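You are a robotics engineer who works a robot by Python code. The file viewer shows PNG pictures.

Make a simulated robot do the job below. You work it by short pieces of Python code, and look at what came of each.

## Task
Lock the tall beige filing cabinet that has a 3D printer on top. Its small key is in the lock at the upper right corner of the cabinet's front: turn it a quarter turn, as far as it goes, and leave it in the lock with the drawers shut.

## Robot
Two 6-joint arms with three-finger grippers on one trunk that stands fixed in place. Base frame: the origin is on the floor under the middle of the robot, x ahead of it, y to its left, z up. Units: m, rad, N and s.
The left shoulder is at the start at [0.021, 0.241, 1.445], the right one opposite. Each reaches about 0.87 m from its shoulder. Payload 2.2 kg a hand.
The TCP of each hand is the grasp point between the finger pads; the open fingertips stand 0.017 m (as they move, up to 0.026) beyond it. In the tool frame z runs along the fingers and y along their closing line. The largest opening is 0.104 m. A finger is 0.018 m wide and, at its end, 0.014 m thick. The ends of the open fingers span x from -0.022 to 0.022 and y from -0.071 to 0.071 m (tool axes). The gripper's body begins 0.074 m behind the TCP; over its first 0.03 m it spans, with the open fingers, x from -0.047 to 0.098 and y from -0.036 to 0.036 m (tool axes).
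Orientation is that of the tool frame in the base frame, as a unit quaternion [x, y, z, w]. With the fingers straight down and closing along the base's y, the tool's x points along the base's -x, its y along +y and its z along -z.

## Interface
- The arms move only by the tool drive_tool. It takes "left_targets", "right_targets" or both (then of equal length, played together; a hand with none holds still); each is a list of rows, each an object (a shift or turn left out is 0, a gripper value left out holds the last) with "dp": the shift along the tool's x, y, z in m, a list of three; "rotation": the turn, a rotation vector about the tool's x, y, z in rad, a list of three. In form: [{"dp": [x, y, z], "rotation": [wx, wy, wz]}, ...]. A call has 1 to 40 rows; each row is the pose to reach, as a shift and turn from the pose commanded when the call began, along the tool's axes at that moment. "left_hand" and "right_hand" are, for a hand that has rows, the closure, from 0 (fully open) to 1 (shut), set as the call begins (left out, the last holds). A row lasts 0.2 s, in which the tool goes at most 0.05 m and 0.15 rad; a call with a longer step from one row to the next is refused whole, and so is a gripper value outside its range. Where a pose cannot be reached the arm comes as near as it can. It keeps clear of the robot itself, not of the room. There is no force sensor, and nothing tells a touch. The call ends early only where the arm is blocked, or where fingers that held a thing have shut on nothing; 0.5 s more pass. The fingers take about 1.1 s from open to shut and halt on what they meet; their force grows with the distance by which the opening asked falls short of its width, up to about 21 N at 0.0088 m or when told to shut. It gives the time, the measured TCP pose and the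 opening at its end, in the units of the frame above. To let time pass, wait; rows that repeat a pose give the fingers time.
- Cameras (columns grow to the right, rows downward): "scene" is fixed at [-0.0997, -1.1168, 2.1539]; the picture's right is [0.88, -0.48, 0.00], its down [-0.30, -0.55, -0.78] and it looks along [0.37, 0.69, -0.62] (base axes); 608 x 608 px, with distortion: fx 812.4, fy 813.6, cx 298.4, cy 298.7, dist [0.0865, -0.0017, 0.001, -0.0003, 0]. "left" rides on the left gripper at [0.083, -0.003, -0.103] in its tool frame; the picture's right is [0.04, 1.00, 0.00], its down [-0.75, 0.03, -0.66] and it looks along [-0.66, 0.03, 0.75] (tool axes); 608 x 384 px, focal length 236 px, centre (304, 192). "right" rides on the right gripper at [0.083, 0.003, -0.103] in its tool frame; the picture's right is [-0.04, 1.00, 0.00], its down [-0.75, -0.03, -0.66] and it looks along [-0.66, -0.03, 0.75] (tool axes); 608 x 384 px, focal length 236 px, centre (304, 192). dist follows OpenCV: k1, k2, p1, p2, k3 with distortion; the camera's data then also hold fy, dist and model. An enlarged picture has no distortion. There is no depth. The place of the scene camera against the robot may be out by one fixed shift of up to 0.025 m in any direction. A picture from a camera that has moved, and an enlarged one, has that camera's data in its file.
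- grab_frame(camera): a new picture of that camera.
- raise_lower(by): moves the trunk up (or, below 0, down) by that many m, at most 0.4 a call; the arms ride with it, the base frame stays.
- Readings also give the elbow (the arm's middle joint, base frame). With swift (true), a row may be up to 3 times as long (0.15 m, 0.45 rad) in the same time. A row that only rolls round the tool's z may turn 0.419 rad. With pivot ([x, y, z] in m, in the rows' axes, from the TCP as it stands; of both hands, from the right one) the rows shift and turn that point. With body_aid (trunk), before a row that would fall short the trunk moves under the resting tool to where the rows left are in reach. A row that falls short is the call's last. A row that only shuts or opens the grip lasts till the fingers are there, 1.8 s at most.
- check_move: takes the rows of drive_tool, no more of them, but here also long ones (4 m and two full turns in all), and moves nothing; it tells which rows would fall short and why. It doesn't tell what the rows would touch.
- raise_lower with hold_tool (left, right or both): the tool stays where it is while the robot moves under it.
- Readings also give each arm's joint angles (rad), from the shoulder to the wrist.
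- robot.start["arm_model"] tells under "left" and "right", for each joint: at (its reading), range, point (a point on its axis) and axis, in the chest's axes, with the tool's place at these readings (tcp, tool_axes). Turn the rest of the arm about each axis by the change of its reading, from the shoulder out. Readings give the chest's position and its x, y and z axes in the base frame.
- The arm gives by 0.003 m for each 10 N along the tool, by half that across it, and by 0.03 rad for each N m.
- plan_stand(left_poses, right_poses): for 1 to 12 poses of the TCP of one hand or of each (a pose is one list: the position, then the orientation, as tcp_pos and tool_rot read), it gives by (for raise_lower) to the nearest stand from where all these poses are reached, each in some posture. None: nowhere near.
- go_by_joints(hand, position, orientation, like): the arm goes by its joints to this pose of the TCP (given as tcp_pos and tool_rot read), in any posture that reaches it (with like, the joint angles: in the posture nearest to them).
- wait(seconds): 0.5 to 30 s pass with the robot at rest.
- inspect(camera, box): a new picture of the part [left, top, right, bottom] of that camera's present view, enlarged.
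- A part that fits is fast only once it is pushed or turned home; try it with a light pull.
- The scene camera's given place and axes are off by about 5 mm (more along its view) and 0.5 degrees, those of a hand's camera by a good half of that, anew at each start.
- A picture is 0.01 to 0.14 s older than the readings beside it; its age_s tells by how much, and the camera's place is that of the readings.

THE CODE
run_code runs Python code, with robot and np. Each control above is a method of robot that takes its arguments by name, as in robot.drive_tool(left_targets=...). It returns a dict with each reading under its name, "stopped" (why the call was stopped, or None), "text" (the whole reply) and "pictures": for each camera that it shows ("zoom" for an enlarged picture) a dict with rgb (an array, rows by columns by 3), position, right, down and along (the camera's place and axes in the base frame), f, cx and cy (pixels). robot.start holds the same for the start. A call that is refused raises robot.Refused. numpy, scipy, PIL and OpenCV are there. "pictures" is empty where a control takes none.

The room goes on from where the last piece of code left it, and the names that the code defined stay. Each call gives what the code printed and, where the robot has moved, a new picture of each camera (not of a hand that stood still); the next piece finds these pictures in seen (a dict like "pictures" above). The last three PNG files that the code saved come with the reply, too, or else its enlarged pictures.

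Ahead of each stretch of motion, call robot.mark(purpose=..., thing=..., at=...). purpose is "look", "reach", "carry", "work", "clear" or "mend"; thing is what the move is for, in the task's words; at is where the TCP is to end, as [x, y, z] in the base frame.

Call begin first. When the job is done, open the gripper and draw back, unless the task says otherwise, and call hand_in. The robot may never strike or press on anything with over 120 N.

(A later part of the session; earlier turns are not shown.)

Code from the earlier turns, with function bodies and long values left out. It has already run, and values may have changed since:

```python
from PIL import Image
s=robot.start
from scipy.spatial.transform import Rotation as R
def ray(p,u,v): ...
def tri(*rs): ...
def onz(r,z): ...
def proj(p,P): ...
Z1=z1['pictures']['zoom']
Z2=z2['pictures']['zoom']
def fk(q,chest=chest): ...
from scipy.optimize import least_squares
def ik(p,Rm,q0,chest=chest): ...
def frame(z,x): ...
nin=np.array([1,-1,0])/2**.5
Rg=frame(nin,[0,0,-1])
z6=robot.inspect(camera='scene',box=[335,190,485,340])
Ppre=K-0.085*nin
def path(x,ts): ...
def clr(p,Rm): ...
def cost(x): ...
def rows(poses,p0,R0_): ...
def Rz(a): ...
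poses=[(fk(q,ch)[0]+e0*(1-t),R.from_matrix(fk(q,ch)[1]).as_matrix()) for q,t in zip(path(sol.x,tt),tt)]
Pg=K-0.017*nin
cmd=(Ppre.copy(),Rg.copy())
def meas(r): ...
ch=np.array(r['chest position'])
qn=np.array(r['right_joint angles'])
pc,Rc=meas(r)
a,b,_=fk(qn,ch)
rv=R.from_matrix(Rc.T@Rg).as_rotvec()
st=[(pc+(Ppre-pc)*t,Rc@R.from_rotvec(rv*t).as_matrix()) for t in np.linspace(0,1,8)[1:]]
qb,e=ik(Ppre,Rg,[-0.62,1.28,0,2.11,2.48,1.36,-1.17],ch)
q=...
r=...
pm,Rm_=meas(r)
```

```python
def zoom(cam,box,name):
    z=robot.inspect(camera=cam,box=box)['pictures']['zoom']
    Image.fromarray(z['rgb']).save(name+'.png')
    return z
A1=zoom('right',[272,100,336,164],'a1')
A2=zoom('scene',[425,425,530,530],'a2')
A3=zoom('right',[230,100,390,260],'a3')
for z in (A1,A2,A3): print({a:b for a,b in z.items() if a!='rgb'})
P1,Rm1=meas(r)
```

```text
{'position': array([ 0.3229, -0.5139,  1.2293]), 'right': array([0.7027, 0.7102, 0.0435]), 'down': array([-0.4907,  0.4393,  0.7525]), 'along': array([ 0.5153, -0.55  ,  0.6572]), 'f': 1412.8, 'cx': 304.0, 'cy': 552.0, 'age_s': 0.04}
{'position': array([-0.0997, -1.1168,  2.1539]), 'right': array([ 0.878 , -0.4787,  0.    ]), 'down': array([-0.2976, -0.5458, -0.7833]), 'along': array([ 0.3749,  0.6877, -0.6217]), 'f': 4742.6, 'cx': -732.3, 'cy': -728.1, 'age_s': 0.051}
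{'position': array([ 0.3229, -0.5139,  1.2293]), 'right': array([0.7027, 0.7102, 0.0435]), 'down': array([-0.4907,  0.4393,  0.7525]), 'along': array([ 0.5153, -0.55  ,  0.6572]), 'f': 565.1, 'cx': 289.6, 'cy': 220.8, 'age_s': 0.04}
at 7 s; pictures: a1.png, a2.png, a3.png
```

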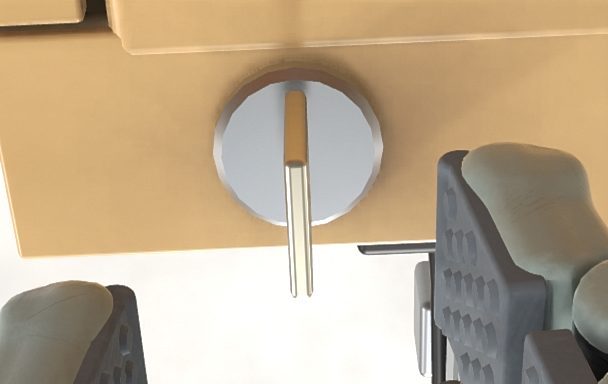

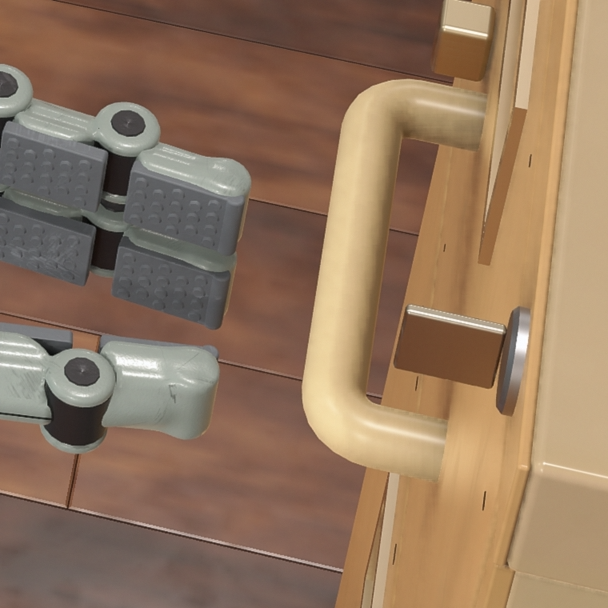

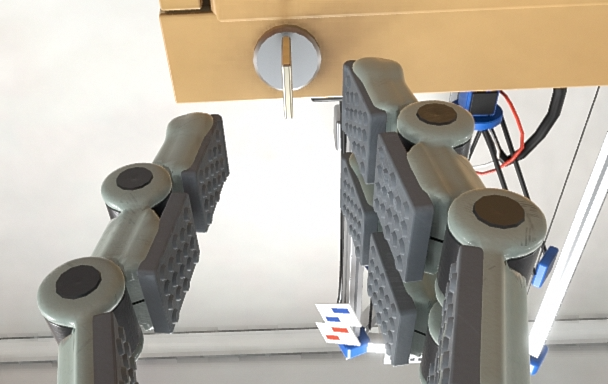

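```python
for n,a,b in [('top outer',(301.5,297),(328,141)),('bot outer',(296.5,163),(356,109)),('disc',(297.5,155),(298,193))]:
    print(n,tri(ray(A1,*a),ray(Z2,*b)))
P0=np.array(s['right_tcp_pos']);Rm0=R.from_quat(s['right_tool_rot']).as_matrix()
print('cam in tool',Rm0.T@(Z2['position']-P0),Rm1.T@(A1['position']-P1))
print(Rm0.T@Z2['along'],Rm1.T@A1['along'],Rm0.T@Z2['right'],Rm1.T@A1['right'])
Z6=z6['pictures']['zoom']
def adj(p,dp,dr):
    q=dict(p);Q=R.from_rotvec(dr).as_matrix();q['position']=p['position']+dp
    for k in('right','down','along'): q[k]=Q@p[k]
    return q
def resid(x):
    C=x[:3];yaw,L,H,g,tip=x[3:8]
    n=np.array([np.cos(yaw),np.sin(yaw),0]);up=np.array([0,0,1.]);lf=np.cross(up,n)
    hc=lambda p,Rm:adj(p,Rm@x[8:11],Rm@x[11:14]);sc=lambda p:adj(p,x[14:17],x[17:20])
    kp=lambda o,u,l=0:C-n*o+up*u*H/2+lf*l
    t1=lambda *v:P1+Rm1@np.array(v);t0=lambda *v:P0+Rm0@np.array(v)
    h=0.0155
    obs=[(hc(A1,Rm1),[(kp(g,-1),(295.5,91)),(kp(L,-1),(296.5,163)),(kp(L,1),(301.5,299)),(C,(297.5,155))],2.5),
         (hc(Z2,Rm0),[(kp(L,1),(328,141)),(kp(g,1),(289,207)),(kp(L,-1),(357,107)),(C,(298,193))],2),
         (sc(Z1),[(kp(L,1),(195,216)),(kp(g,1),(327,243)),(kp(L,-1,-.0015),(177,294)),(kp(g,-1,-.0015),(308,324))],2.5),
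         (hc(A3,Rm1),[(t1(.022,h,tip),(343,61)),(t1(.009,-h,tip),(223,114)),(t1(-.009,-h,tip),(229,172))],2.5),
         (sc(A2),[(t1(-.022,h,tip),(244,204)),(t1(-.004,h,tip),(234,257)),(t1(.004,h,tip),(230,276)),(t1(.022,h,tip),(220,330)),(t1(-.009,-h,tip),(219,347))],3),
         (sc(Z6),[(t0(.022,.052,.017),(171,367)),(t0(.004,.052,.017),(217,350)),(t0(-.004,.052,.017),(239,343)),(t0(-.022,.052,.017),(284,327))],4)]
    res=[]
    for cam,l,sg in obs:
        for P,uv in l: res+=list((proj(cam,P)-uv)/sg)
    res+=list(x[8:11]/.003)+list(x[11:14]/.005)+list(x[14:17]/.015)+list(x[17:20]/.009)+[(yaw+np.pi/4)/.01]
    return np.array(res)
x0=np.r_[0.4609,-0.6575,1.3115,-np.pi/4,0.023,0.021,0.001,0.025,np.zeros(12)]
fit=least_squares(resid,x0,x_scale=0.001)
print(fit.x);print(np.sqrt(np.diag(np.linalg.inv(fit.jac.T@fit.jac))));print(fit.fun.round(1))
print('lock face centre in tool',Rm1.T@(fit.x[:3]-P1))
```

```text
top outer (array([ 0.4385, -0.6353,  1.3295]), [np.float64(0.00029223116910535976), np.float64(0.00029223116910546076)])
bot outer (array([ 0.4385, -0.6352,  1.31  ]), [np.float64(0.0004581331526567011), np.float64(0.0004581331526568128)])
disc (array([ 0.4546, -0.6516,  1.3198]), [np.float64(0.000398845397821104), np.float64(0.0003988453978211354)])
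cam in tool [ 0.0816  0.0047 -0.1049] [ 0.0814  0.0035 -0.1006]
[-0.6559 -0.0296  0.7543] [-0.6572 -0.0302  0.7531] [-0.0406  0.9992  0.004 ] [-0.0435  0.9991  0.0023]
[ 0.4551 -0.6483  1.3174 -0.7839  0.0228  0.0192  0.0014  0.0275  0.0008
  0.0011  0.003  -0.0038 -0.0039 -0.0035  0.0048  0.0152 -0.0105  0.0027
  0.0032 -0.0001]
[0.0006 0.0008 0.0004 0.0073 0.0005 0.0004 0.0006 0.0008 0.0012 0.0006
 0.0014 0.0039 0.0039 0.004  0.0065 0.007  0.0048 0.0061 0.0053 0.006 ]
[-0.2  0.2 -0.4  0.3  0.2  0.   0.2 -0.5  0.5 -0.3 -0.7 -0.4 -0.2  1.
  0.7  0.1 -0.1 -0.7  0.1 -0.1  0.   0.8  0.   0.3  0.9 -0.2 -0.8 -0.2
 -0.1 -0.4 -0.  -0.9 -0.  -0.7 -0.2  0.7 -0.1  0.   0.1  0.1 -0.5  0.3
  0.1  0.3  0.   0.2  0.7  0.   0.3  0.4  1.  -0.8 -0.8 -0.7  0.3  1.
 -0.7  0.3  0.4 -0.   0.2]
lock face centre in tool [-0.0067  0.0005  0.0879]
at 7 s; pictures: none, as the robot has not moved
```

```python
Z2o=dict(Z2);P0o=P0.copy()
def resid2(x):
    global Z2,P0
    Z2=adj(Z2o,x[20:23],x[26:29]);P0=P0o+x[23:26]
    out=np.r_[resid(x[:20]),x[20:23]/.003,x[23:26]/.002,x[26:29]/.004,(x[7]-.0255)/.001]
    Z2=Z2o;P0=P0o
    return out
fit2=least_squares(resid2,np.r_[fit.x,np.zeros(9)],x_scale=0.001)
print(fit2.x);print(np.sqrt(np.diag(np.linalg.inv(fit2.jac.T@fit2.jac))));print(fit2.fun.round(1))
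print('lock face centre in tool',Rm1.T@(fit2.x[:3]-P1))
```

```text
[ 0.4544 -0.6476  1.3172 -0.7846  0.023   0.0193  0.0014  0.0261  0.0009
  0.0015  0.0007 -0.0027 -0.0007 -0.0005  0.0018  0.0132 -0.0058  0.0036
  0.0046 -0.001   0.0003  0.0013 -0.0011 -0.0006  0.0017  0.0013  0.0011
 -0.0005  0.0001]
[0.0009 0.0009 0.0005 0.0074 0.0006 0.0004 0.0006 0.0009 0.0012 0.0007
 0.0018 0.0043 0.0043 0.0045 0.0072 0.0076 0.0069 0.0063 0.0061 0.0065
 0.0019 0.002  0.0026 0.0016 0.0018 0.0017 0.0037 0.0037 0.0038]
[-0.1  0.3 -0.4  0.2  0.4 -0.   0.3 -0.4  0.4 -0.5 -0.8 -0.5 -0.2  0.8
  0.7  0.1 -0.1 -0.7  0.  -0.1  0.1  0.8  0.1  0.3  0.5 -0.  -0.8 -0.1
  0.  -0.3 -0.2 -0.8 -0.1 -0.7 -0.2  0.7 -0.  -0.1  0.1 -0.  -0.4  0.2
  0.2  0.2  0.   0.1  0.7 -0.   0.3  0.5  0.2 -0.5 -0.1 -0.1  0.1  0.9
 -0.4  0.4  0.5 -0.1  0.1  0.1  0.4 -0.4 -0.3  0.9  0.7  0.3 -0.1  0.
  0.6]
lock face centre in tool [-0.0065  0.0005  0.0869]
at 7 s; pictures: none, as the robot has not moved
```

```python
C=fit2.x[:3].copy()
Pg=C-0.030*nin
d=Pg-P1
lat=d-nin*(d@nin)
ps=[(cmd[0]+nin*(d@nin)*a+lat*b,Rg) for a,b in ((.3,.5),(.6,.9),(.82,1),(.95,1),(1,1))]
robot.mark(purpose='reach',thing='key of the filing cabinet',at=Pg.tolist())
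r=robot.drive_tool(right_targets=rows(ps,*cmd))
cmd=ps[-1]
print(r['text'])
P2,Rm2=meas(r);print(Rg.T@(P2-Pg),R.from_matrix(Rg.T@Rm2).as_rotvec())
B1=zoom('right',[250,120,360,220],'b1')
B2=zoom('scene',[465,450,535,520],'b2')
for z in (B1,B2): print({a:b for a,b in z.items() if a!='rgb'})
```

```text
time_s: 8.0
left_tcp_pos: [0.2662, 0.3314, 1.5446]
left_tool_rot: [0.0, 1.0, 0.001, 0.0]
left_finger_gap: 0.1039
left_joint angles: [0.272, 2.56, 0.0, 2.262, 2.553, -1.26, 0.377]
left_elbow: [-0.0298, 0.4307, 1.829]
right_tcp_pos: [0.4332, -0.628, 1.3179]
right_tool_rot: [0.272, 0.652, -0.271, 0.654]
right_finger_gap: 0.031
right_joint angles: [-0.44, 1.192, 0.0, 1.953, 2.513, 1.173, -1.272]
right_elbow: [-0.0053, -0.5589, 1.4164]
right joints allow a turn about the tool's z of: [4.189, -1.745]
trunk travel left (down, up): [-0.737, 0.005]
chest position: [-0.0009, 0.0005, 1.5447]
chest axes: [[1.0, 0.0, 0.0004], [0.0, 1.0, 0.0001], [-0.0004, -0.0001, 1.0]]
[-0.0007 -0.0011  0.0012] [ 0.0027 -0.0021  0.0024]
{'position': array([ 0.3638, -0.5525,  1.2347]), 'right': array([0.7082, 0.7048, 0.0405]), 'down': array([-0.4852,  0.4441,  0.7532]), 'along': array([ 0.5129, -0.5531,  0.6566]), 'f': 904.2, 'cx': 300.2, 'cy': 276.5, 'age_s': 0.045}
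{'position': array([-0.0997, -1.1168,  2.1539]), 'right': array([ 0.878 , -0.4787,  0.    ]), 'down': array([-0.2976, -0.5458, -0.7833]), 'along': array([ 0.3749,  0.6877, -0.6217]), 'f': 7130.4, 'cx': -1447.6, 'cy': -1311.6, 'age_s': 0.023}
at 8 s; pictures: scene, right, b1.png, b2.png
```

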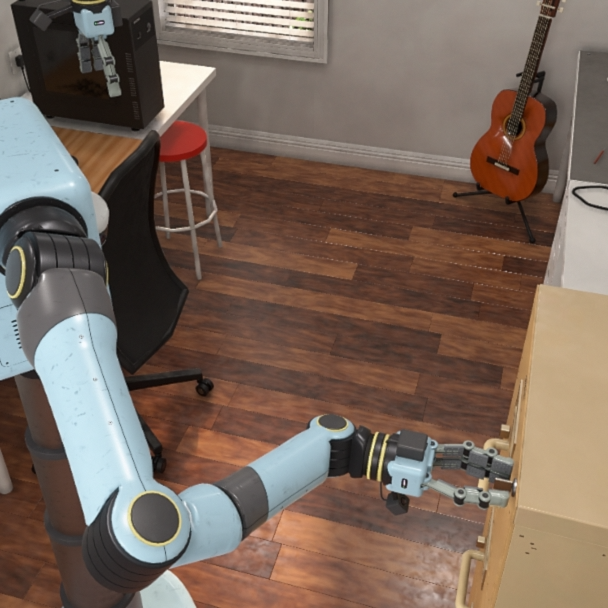

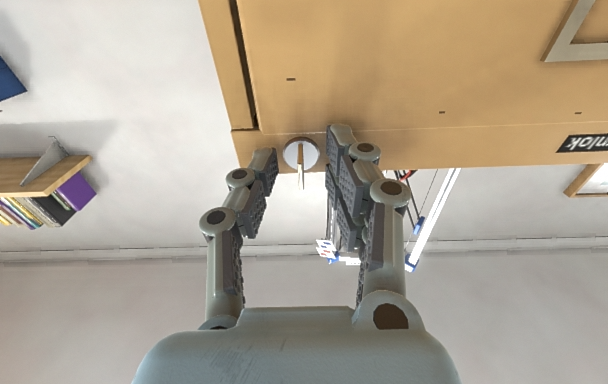

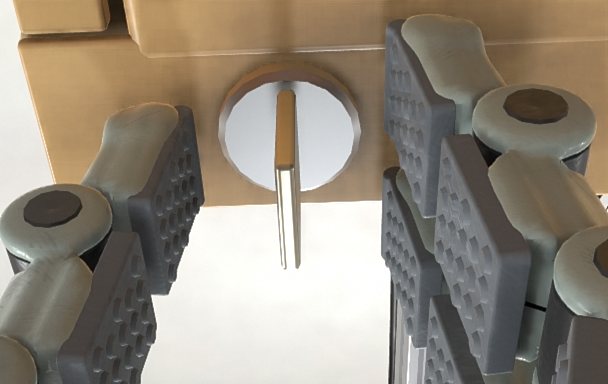

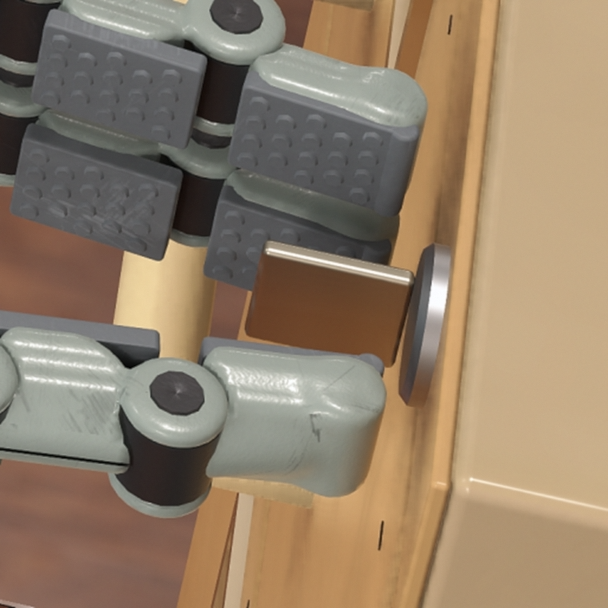

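```python
def resid3(x):
    base=resid2(x[:29])
    C=x[:3];yaw,L,H,g,tip=x[3:8]
    n=np.array([np.cos(yaw),np.sin(yaw),0]);up=np.array([0,0,1.]);lf=np.cross(up,n)
    kp=lambda o,u,l=0:C-n*o+up*u*H/2+lf*l
    Pt=P2+x[29:32]
    t2=lambda *v:Pt+Rm2@np.array(v);h=.0155
    a=adj(A1,Rm1@x[8:11],Rm1@x[11:14])
    b=dict(B1);Q=Rm2@Rm1.T;b['position']=Pt+Q@(a['position']-P1)
    for k in('right','down','along'): b[k]=Q@a[k]
    obs=[(b,[(kp(g,-1),(286,90)),(kp(L,-1),(286,167)),(kp(L,1),(291,271)),(C,(289,140)),(t2(.022,h,tip),(386,20)),(t2(.009,-h,tip),(193,106)),(t2(-.009,-h,tip),(204,202)),(t2(-.004,h,tip),(384,168)),(t2(-.022,h,tip),(382,250))],2.5),
         (adj(B2,x[14:17],x[17:20]),[(t2(-.022,h,tip),(421,127)),(t2(-.004,h,tip),(402,212)),(t2(.004,h,tip),(394,242)),(t2(-.009,-h,tip),(383,356)),(kp(L,1),(265,244)),(kp(g,1),(416,274))],3.5)]
    res=[]
    for cam,l,sg in obs:
        for P,uv in l: res+=list((proj(cam,P)-uv)/sg)
    return np.r_[base,res,x[29:32]/.002]
fit3=least_squares(resid3,np.r_[fit2.x,0,0,0],x_scale=0.001)
print(fit3.x);print(fit3.fun[-33:].round(1))
off=Rm2.T@(fit3.x[:3]-P2-fit3.x[29:32]);print('lock face in tool',off,'tip',fit3.x[7])
```

```text
[ 0.454  -0.6471  1.317  -0.7851  0.0226  0.0193  0.0011  0.0258  0.001
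  0.0012  0.0008 -0.005  -0.0012  0.0002  0.0043  0.0141 -0.0059  0.0044
  0.0077 -0.0023  0.0003  0.001  -0.0012  0.      0.0013  0.0013  0.0011
 -0.0004  0.0001  0.0002  0.0021 -0.0008]
[-0.2 -0.  -0.9 -0.1 -0.  -0.5 -0.  -0.9  0.9  0.8 -0.9  0.4 -0.1 -1.3
  0.4 -0.1  0.5  0.3 -0.3  1.3 -0.2  0.  -0.2  1.5  1.3 -0.5 -0.2 -0.3
 -0.1  0.3  0.1  1.  -0.4]
lock face in tool [ 0.0002 -0.0004  0.0295] tip 0.02584949680237308
at 8 s; pictures: none, as the robot has not moved
```

```python
robot.mark(purpose='reach',thing='key of the filing cabinet',at=Pg.tolist())
r=robot.drive_tool(right_targets=[{'dp':[0,0,0]}],right_hand=1.0)
print(r['text'])
P3,Rm3=meas(r);print(Rg.T@(P3-Pg),R.from_matrix(Rg.T@Rm3).as_rotvec())
C1=zoom('right',[250,120,360,220],'c1')
C2=zoom('scene',[465,450,535,520],'c2')
```

```text
time_s: 8.9
left_tcp_pos: [0.2668, 0.3311, 1.5446]
left_tool_rot: [0.0, 1.0, 0.001, 0.0]
left_finger_gap: 0.1039
left_joint angles: [0.272, 2.56, 0.0, 2.262, 2.553, -1.26, 0.377]
left_elbow: [-0.0298, 0.4307, 1.829]
right_tcp_pos: [0.4331, -0.6284, 1.3175]
right_tool_rot: [0.271, 0.653, -0.271, 0.653]
right_finger_gap: 0.004
right_joint angles: [-0.445, 1.197, 0.0, 1.955, 2.515, 1.176, -1.265]
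right_elbow: [-0.0051, -0.5623, 1.4229]
right joints allow a turn about the tool's z of: [4.189, -1.745]
trunk travel left (down, up): [-0.737, 0.005]
chest position: [0.0011, 0.0002, 1.5452]
chest axes: [[1.0, 0.0001, 0.0], [-0.0001, 1.0, 0.0003], [0.0, -0.0003, 1.0]]
[-0.0003 -0.0015  0.0014] [0.0014 0.     0.    ]
at 9 s; pictures: scene, right, c1.png, c2.png
```

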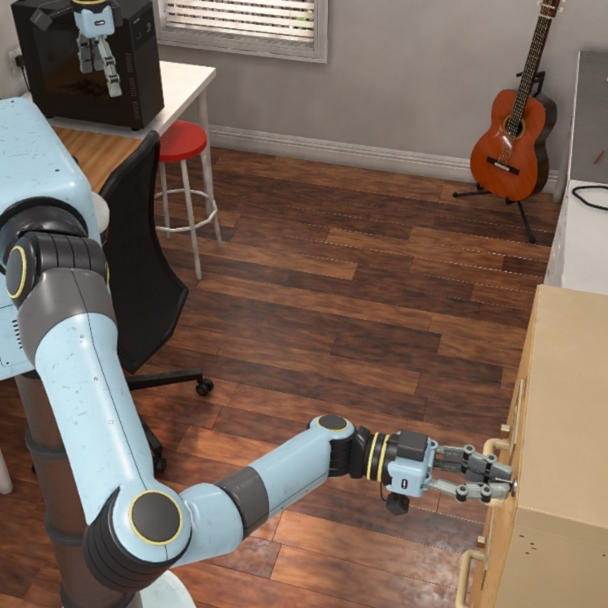

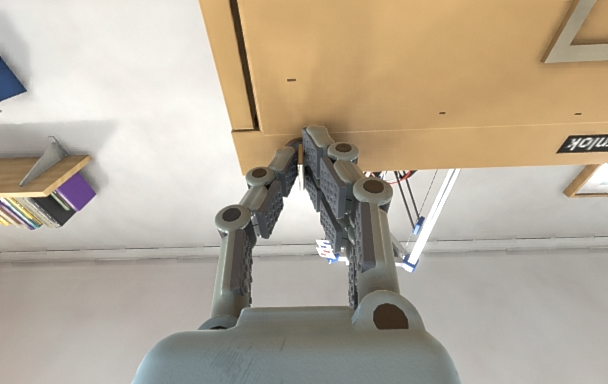

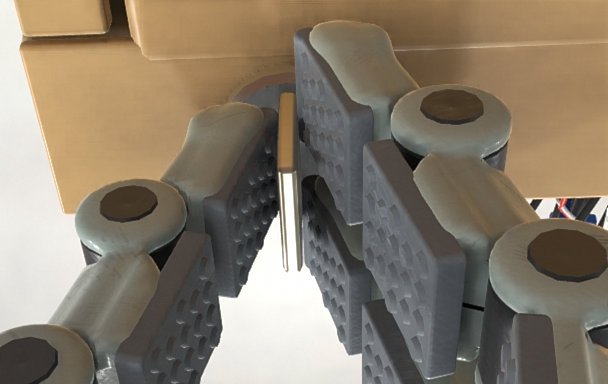

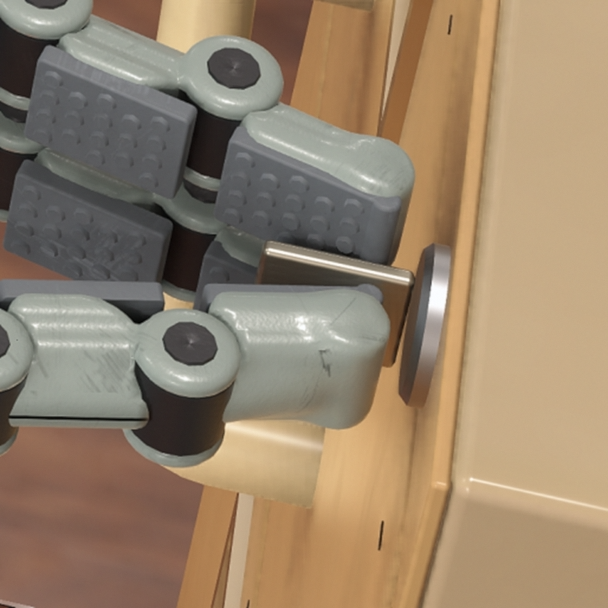

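```python
robot.mark(purpose='work',thing='key of the filing cabinet',at=Pg.tolist())
r=robot.drive_tool(right_targets=[{'rotation':[0,0,a]} for a in (0.08,0.18)])
ang=0.18
print(r['text'])
pm,Rm_=meas(r);print(Rg.T@(pm-Pg),R.from_matrix(Rg.T@Rm_).as_rotvec())
D1=zoom('right',[250,120,360,220],'d1')
D2=zoom('scene',[465,450,535,520],'d2')
```

```text
time_s: 9.9
left_tcp_pos: [0.2666, 0.3314, 1.5445]
left_tool_rot: [0.0, 1.0, 0.001, 0.0]
left_finger_gap: 0.1039
left_joint angles: [0.272, 2.56, 0.0, 2.262, 2.553, -1.26, 0.375]
left_elbow: [-0.0298, 0.4307, 1.829]
right_tcp_pos: [0.4332, -0.6283, 1.3175]
right_tool_rot: [0.328, 0.626, -0.21, 0.675]
right_finger_gap: 0.004
right_joint angles: [-0.445, 1.199, 0.0, 1.953, 2.515, 1.173, -1.084]
right_elbow: [-0.0022, -0.5622, 1.4198]
right joints allow a turn about the tool's z of: [4.014, -1.92]
trunk travel left (down, up): [-0.737, 0.005]
chest position: [0.0008, 0.0006, 1.5453]
chest axes: [[1.0, 0.0, 0.0002], [0.0, 1.0, 0.0001], [-0.0002, -0.0001, 1.0]]
[-0.0003 -0.0013  0.0014] [-0.0012 -0.0002  0.181 ]
at 10 s; pictures: scene, right, d1.png, d2.png
```

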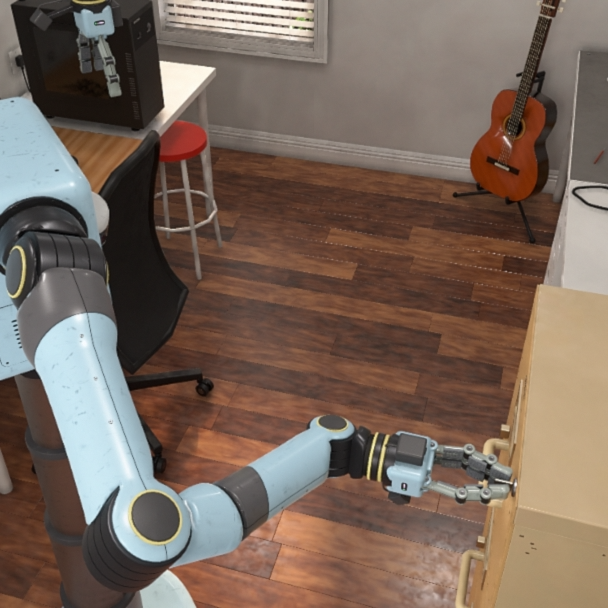

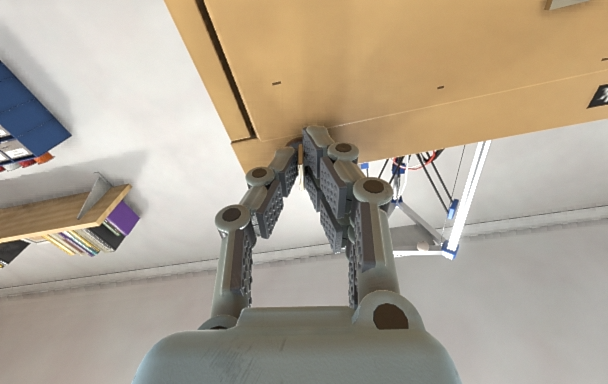

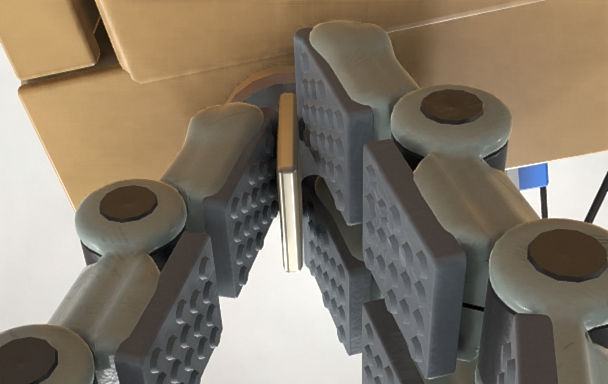

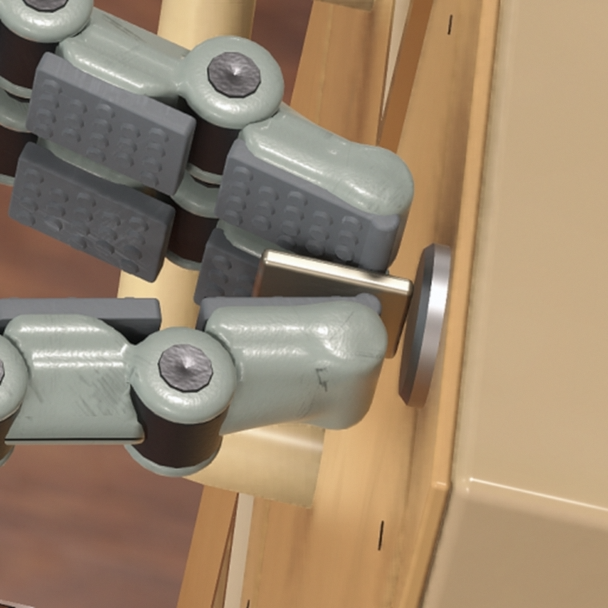

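```python
robot.mark(purpose='work',thing='key of the filing cabinet',at=Pg.tolist())
tg=[0.32,0.52,0.74,0.96,1.16,1.33,1.46,1.55,1.60]
r=robot.drive_tool(right_targets=[{'rotation':[0,0,a-ang]} for a in tg])
ang=tg[-1]
print(r['text'])
pm,Rm_=meas(r);print(Rg.T@(pm-Pg),R.from_matrix(Rg.T@Rm_).as_rotvec())
E1=zoom('right',[250,120,360,220],'e1')
E2=zoom('scene',[465,450,535,520],'e2')
```

```text
time_s: 12.0
left_tcp_pos: [0.2673, 0.3321, 1.544]
left_tool_rot: [0.0, 1.0, 0.0, 0.0]
left_finger_gap: 0.1039
left_joint angles: [0.272, 2.562, 0.0, 2.262, 2.555, -1.26, 0.375]
left_elbow: [-0.0298, 0.4307, 1.829]
right_tcp_pos: [0.4335, -0.628, 1.3182]
right_tool_rot: [0.655, 0.264, 0.279, 0.651]
right_finger_gap: 0.0043
right_joint angles: [-0.45, 1.206, 0.0, 1.951, 2.513, 1.173, 0.337]
right_elbow: [-0.0054, -0.5598, 1.4238]
right joints allow a turn about the tool's z of: [2.618, -3.316]
trunk travel left (down, up): [-0.737, 0.005]
chest position: [0.0002, 0.0014, 1.5438]
chest axes: [[1.0, 0.0002, -0.0001], [-0.0002, 1.0, -0.0007], [0.0001, 0.0007, 1.0]]
[-0.001  -0.0009  0.0014] [-0.0044 -0.0002  1.5926]
at 12 s; pictures: scene, right, e1.png, e2.png
```

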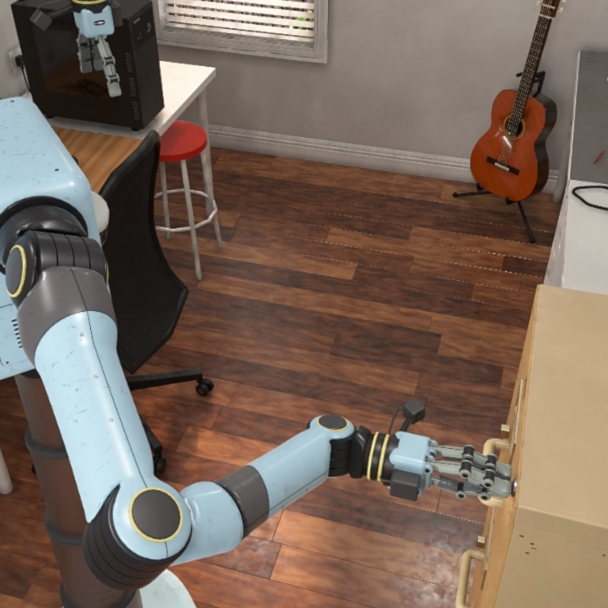

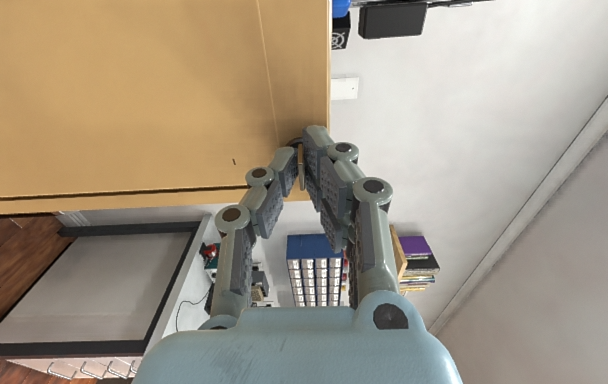

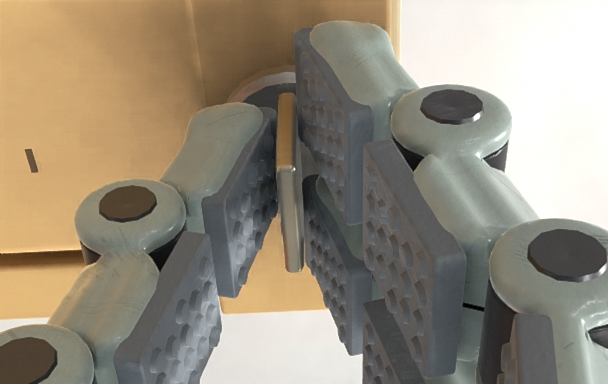

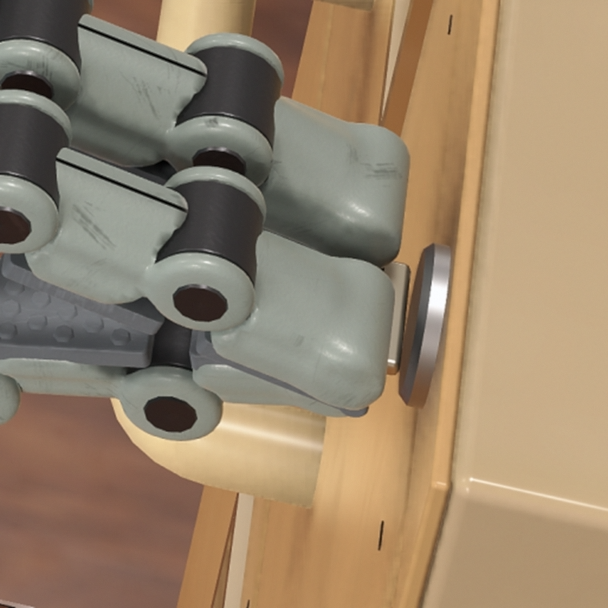

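```python
robot.mark(purpose='work',thing='key of the filing cabinet',at=Pg.tolist())
r=robot.drive_tool(right_targets=[{'rotation':[0,0,0.05]}])
ang+=0.05
print(r['text'])
pm,Rm_=meas(r);print(Rg.T@(pm-Pg),R.from_matrix(Rg.T@Rm_).as_rotvec())
F1=zoom('right',[250,120,360,220],'f1')
F2=zoom('scene',[465,450,535,520],'f2')
```

```text
time_s: 12.5
left_tcp_pos: [0.2674, 0.3306, 1.545]
left_tool_rot: [0.0, 1.0, 0.0, 0.0]
left_finger_gap: 0.1039
left_joint angles: [0.272, 2.562, 0.0, 2.262, 2.555, -1.258, 0.375]
left_elbow: [-0.0298, 0.4307, 1.829]
right_tcp_pos: [0.4334, -0.628, 1.3183]
right_tool_rot: [0.662, 0.249, 0.294, 0.642]
right_finger_gap: 0.0052
right_joint angles: [-0.456, 1.215, 0.0, 1.957, 2.52, 1.176, 0.389]
right_elbow: [-0.0063, -0.5643, 1.4232]
right joints allow a turn about the tool's z of: [2.618, -3.316]
trunk travel left (down, up): [-0.737, 0.005]
chest position: [0.0005, 0.0001, 1.5453]
chest axes: [[1.0, 0.0, -0.0002], [0.0, 1.0, -0.0002], [0.0002, 0.0002, 1.0]]
[-0.0011 -0.001   0.0013] [-0.0016  0.0044  1.6405]
at 12 s; pictures: scene, f1.png, f2.png
```

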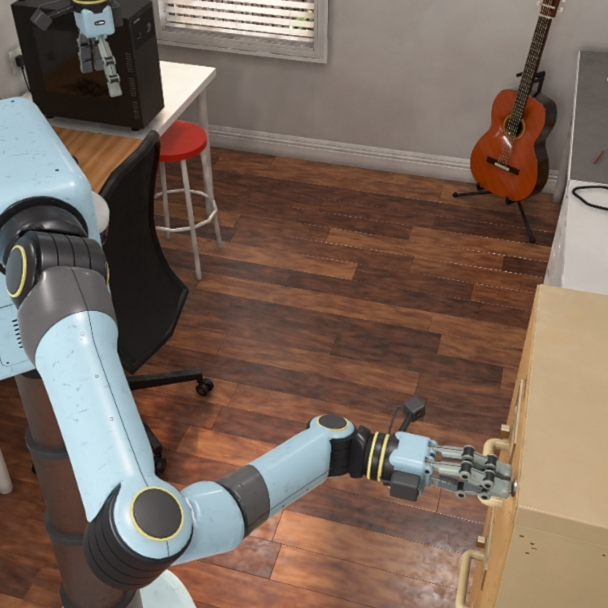

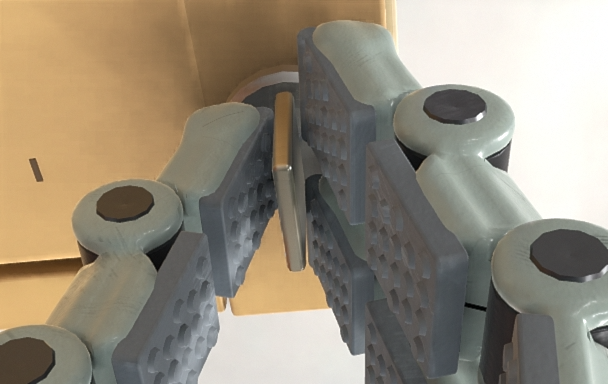

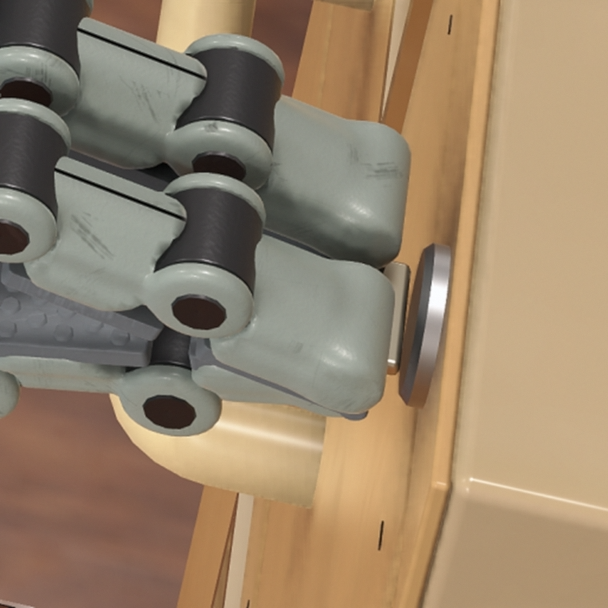

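```python
back=[{'dp':[0,0,-b]} for b in (0.012,0.035,0.06,0.075)]
chk=robot.check_move(right_targets=back)['text'];print(chk)
if 'every row' in chk:
    robot.mark(purpose='clear',thing='key of the filing cabinet',at=(Pg-0.075*nin).tolist())
    r=robot.drive_tool(right_targets=[{'dp':[0,0,0]}],right_hand=0.65)
    print(r['right_finger_gap'],r['stopped'])
    if r['right_finger_gap']>0.02:
        r=robot.drive_tool(right_targets=back,right_hand=0.0)
    print(r['text'])
    G1=zoom('right',[268,85,340,157],'g1')
    G2=zoom('scene',[470,450,550,530],'g2')
    G3=zoom('scene',[400,260,608,608],'g3')
```

```text
every row is in reach
0.0359 None
time_s: 14.8
left_tcp_pos: [0.2651, 0.3313, 1.5447]
left_tool_rot: [0.0, 1.0, 0.001, 0.0]
left_finger_gap: 0.1039
left_joint angles: [0.272, 2.562, 0.0, 2.262, 2.555, -1.26, 0.375]
left_elbow: [-0.0287, 0.4283, 1.8294]
right_tcp_pos: [0.3821, -0.5746, 1.3177]
right_tool_rot: [0.665, 0.244, 0.296, 0.641]
right_finger_gap: 0.1035
right_joint angles: [-0.688, 1.353, 0.0, 2.18, 2.508, 1.461, 0.522]
right_elbow: [-0.0025, -0.5771, 1.4674]
right joints allow a turn about the tool's z of: [2.443, -3.491]
trunk travel left (down, up): [-0.737, 0.005]
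chest position: [0.0001, -0.0007, 1.5461]
chest axes: [[1.0, 0.0, 0.0006], [0.0, 1.0, 0.0001], [-0.0006, -0.0001, 1.0]]
at 15 s; pictures: scene, right, g1.png, g2.png, g3.png
```

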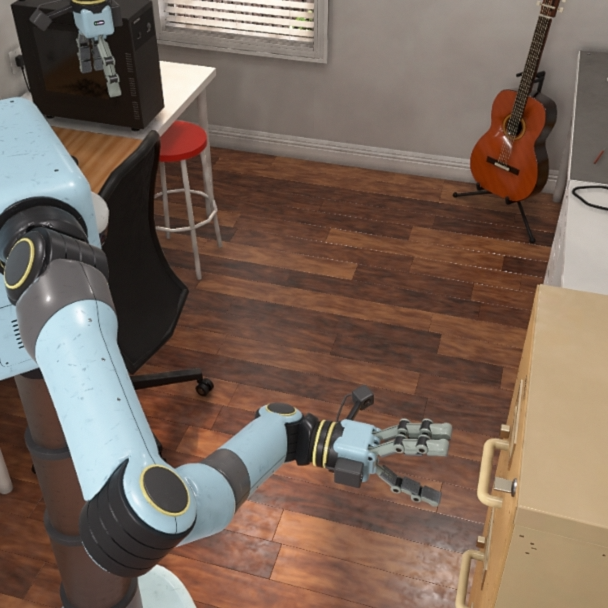

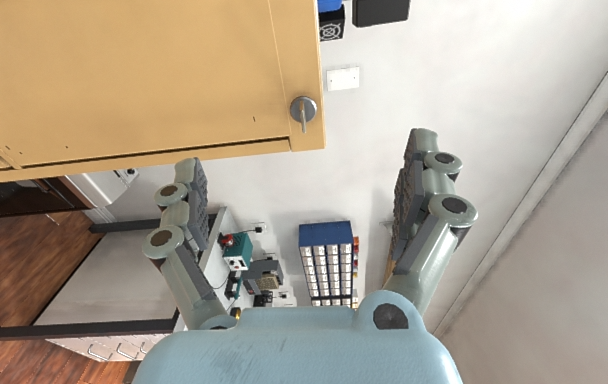

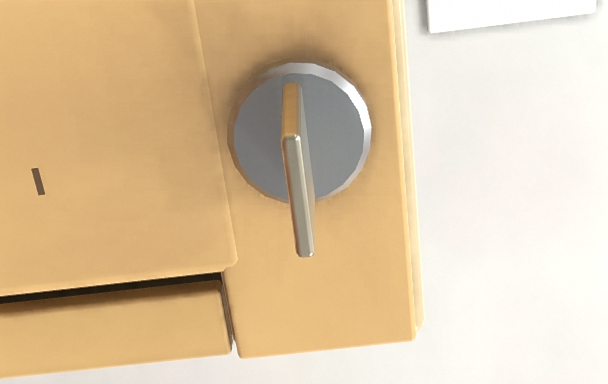

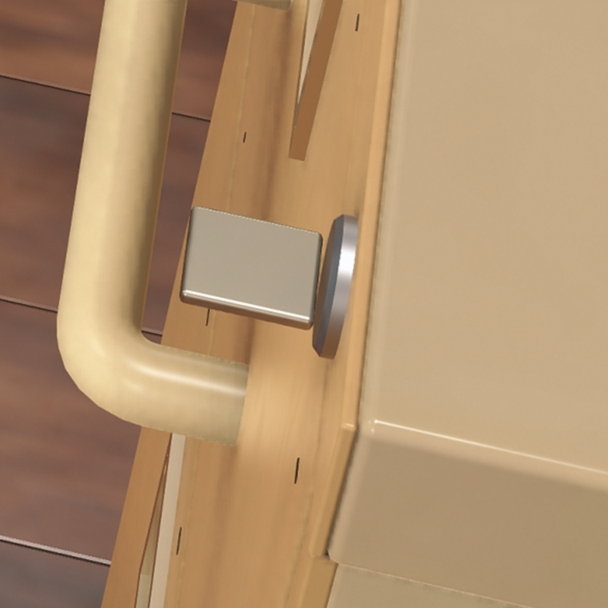

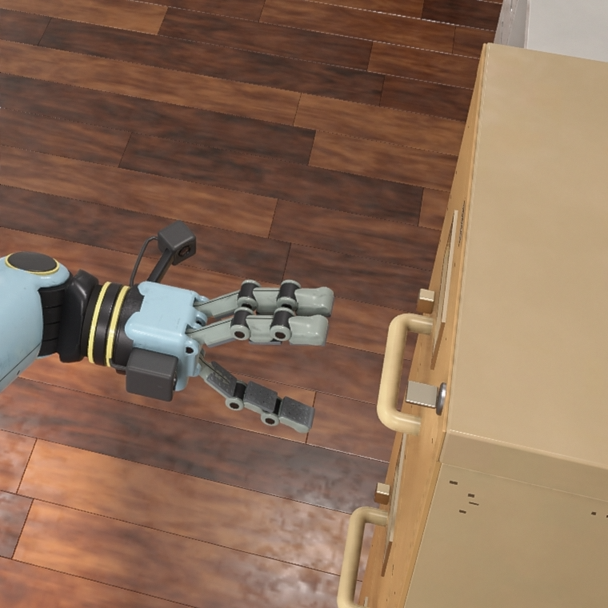

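```python
def onpl(rr,P): 
    o,d=rr;return o+d*((P-o)@nin)/(d@nin)
rt=np.cross(nin,[0,0,1])
for nm,a,b in (('key',(291.5,138),(306,256)),('top edge',(393,0),(415,335))):
    v=onpl(ray(G1,*b),C)-onpl(ray(G1,*a),C);print(nm,np.degrees(np.arctan2(v@rt,v[2])))
H1=zoom('left',[0,20,220,320],'h1')
```

```text
key 90.41020103335242
top edge 90.30439936129777
at 15 s; pictures: h1.png
```

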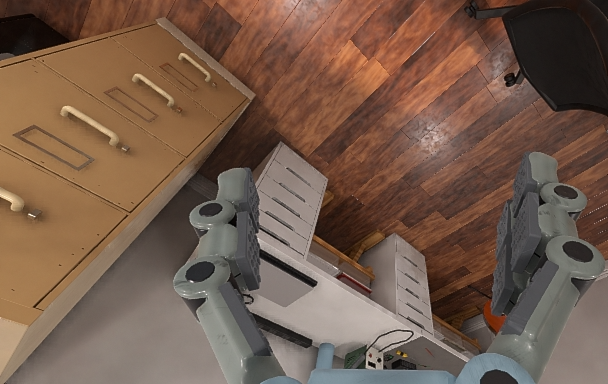

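Request:
hand_in()

```text
Handed in.
```

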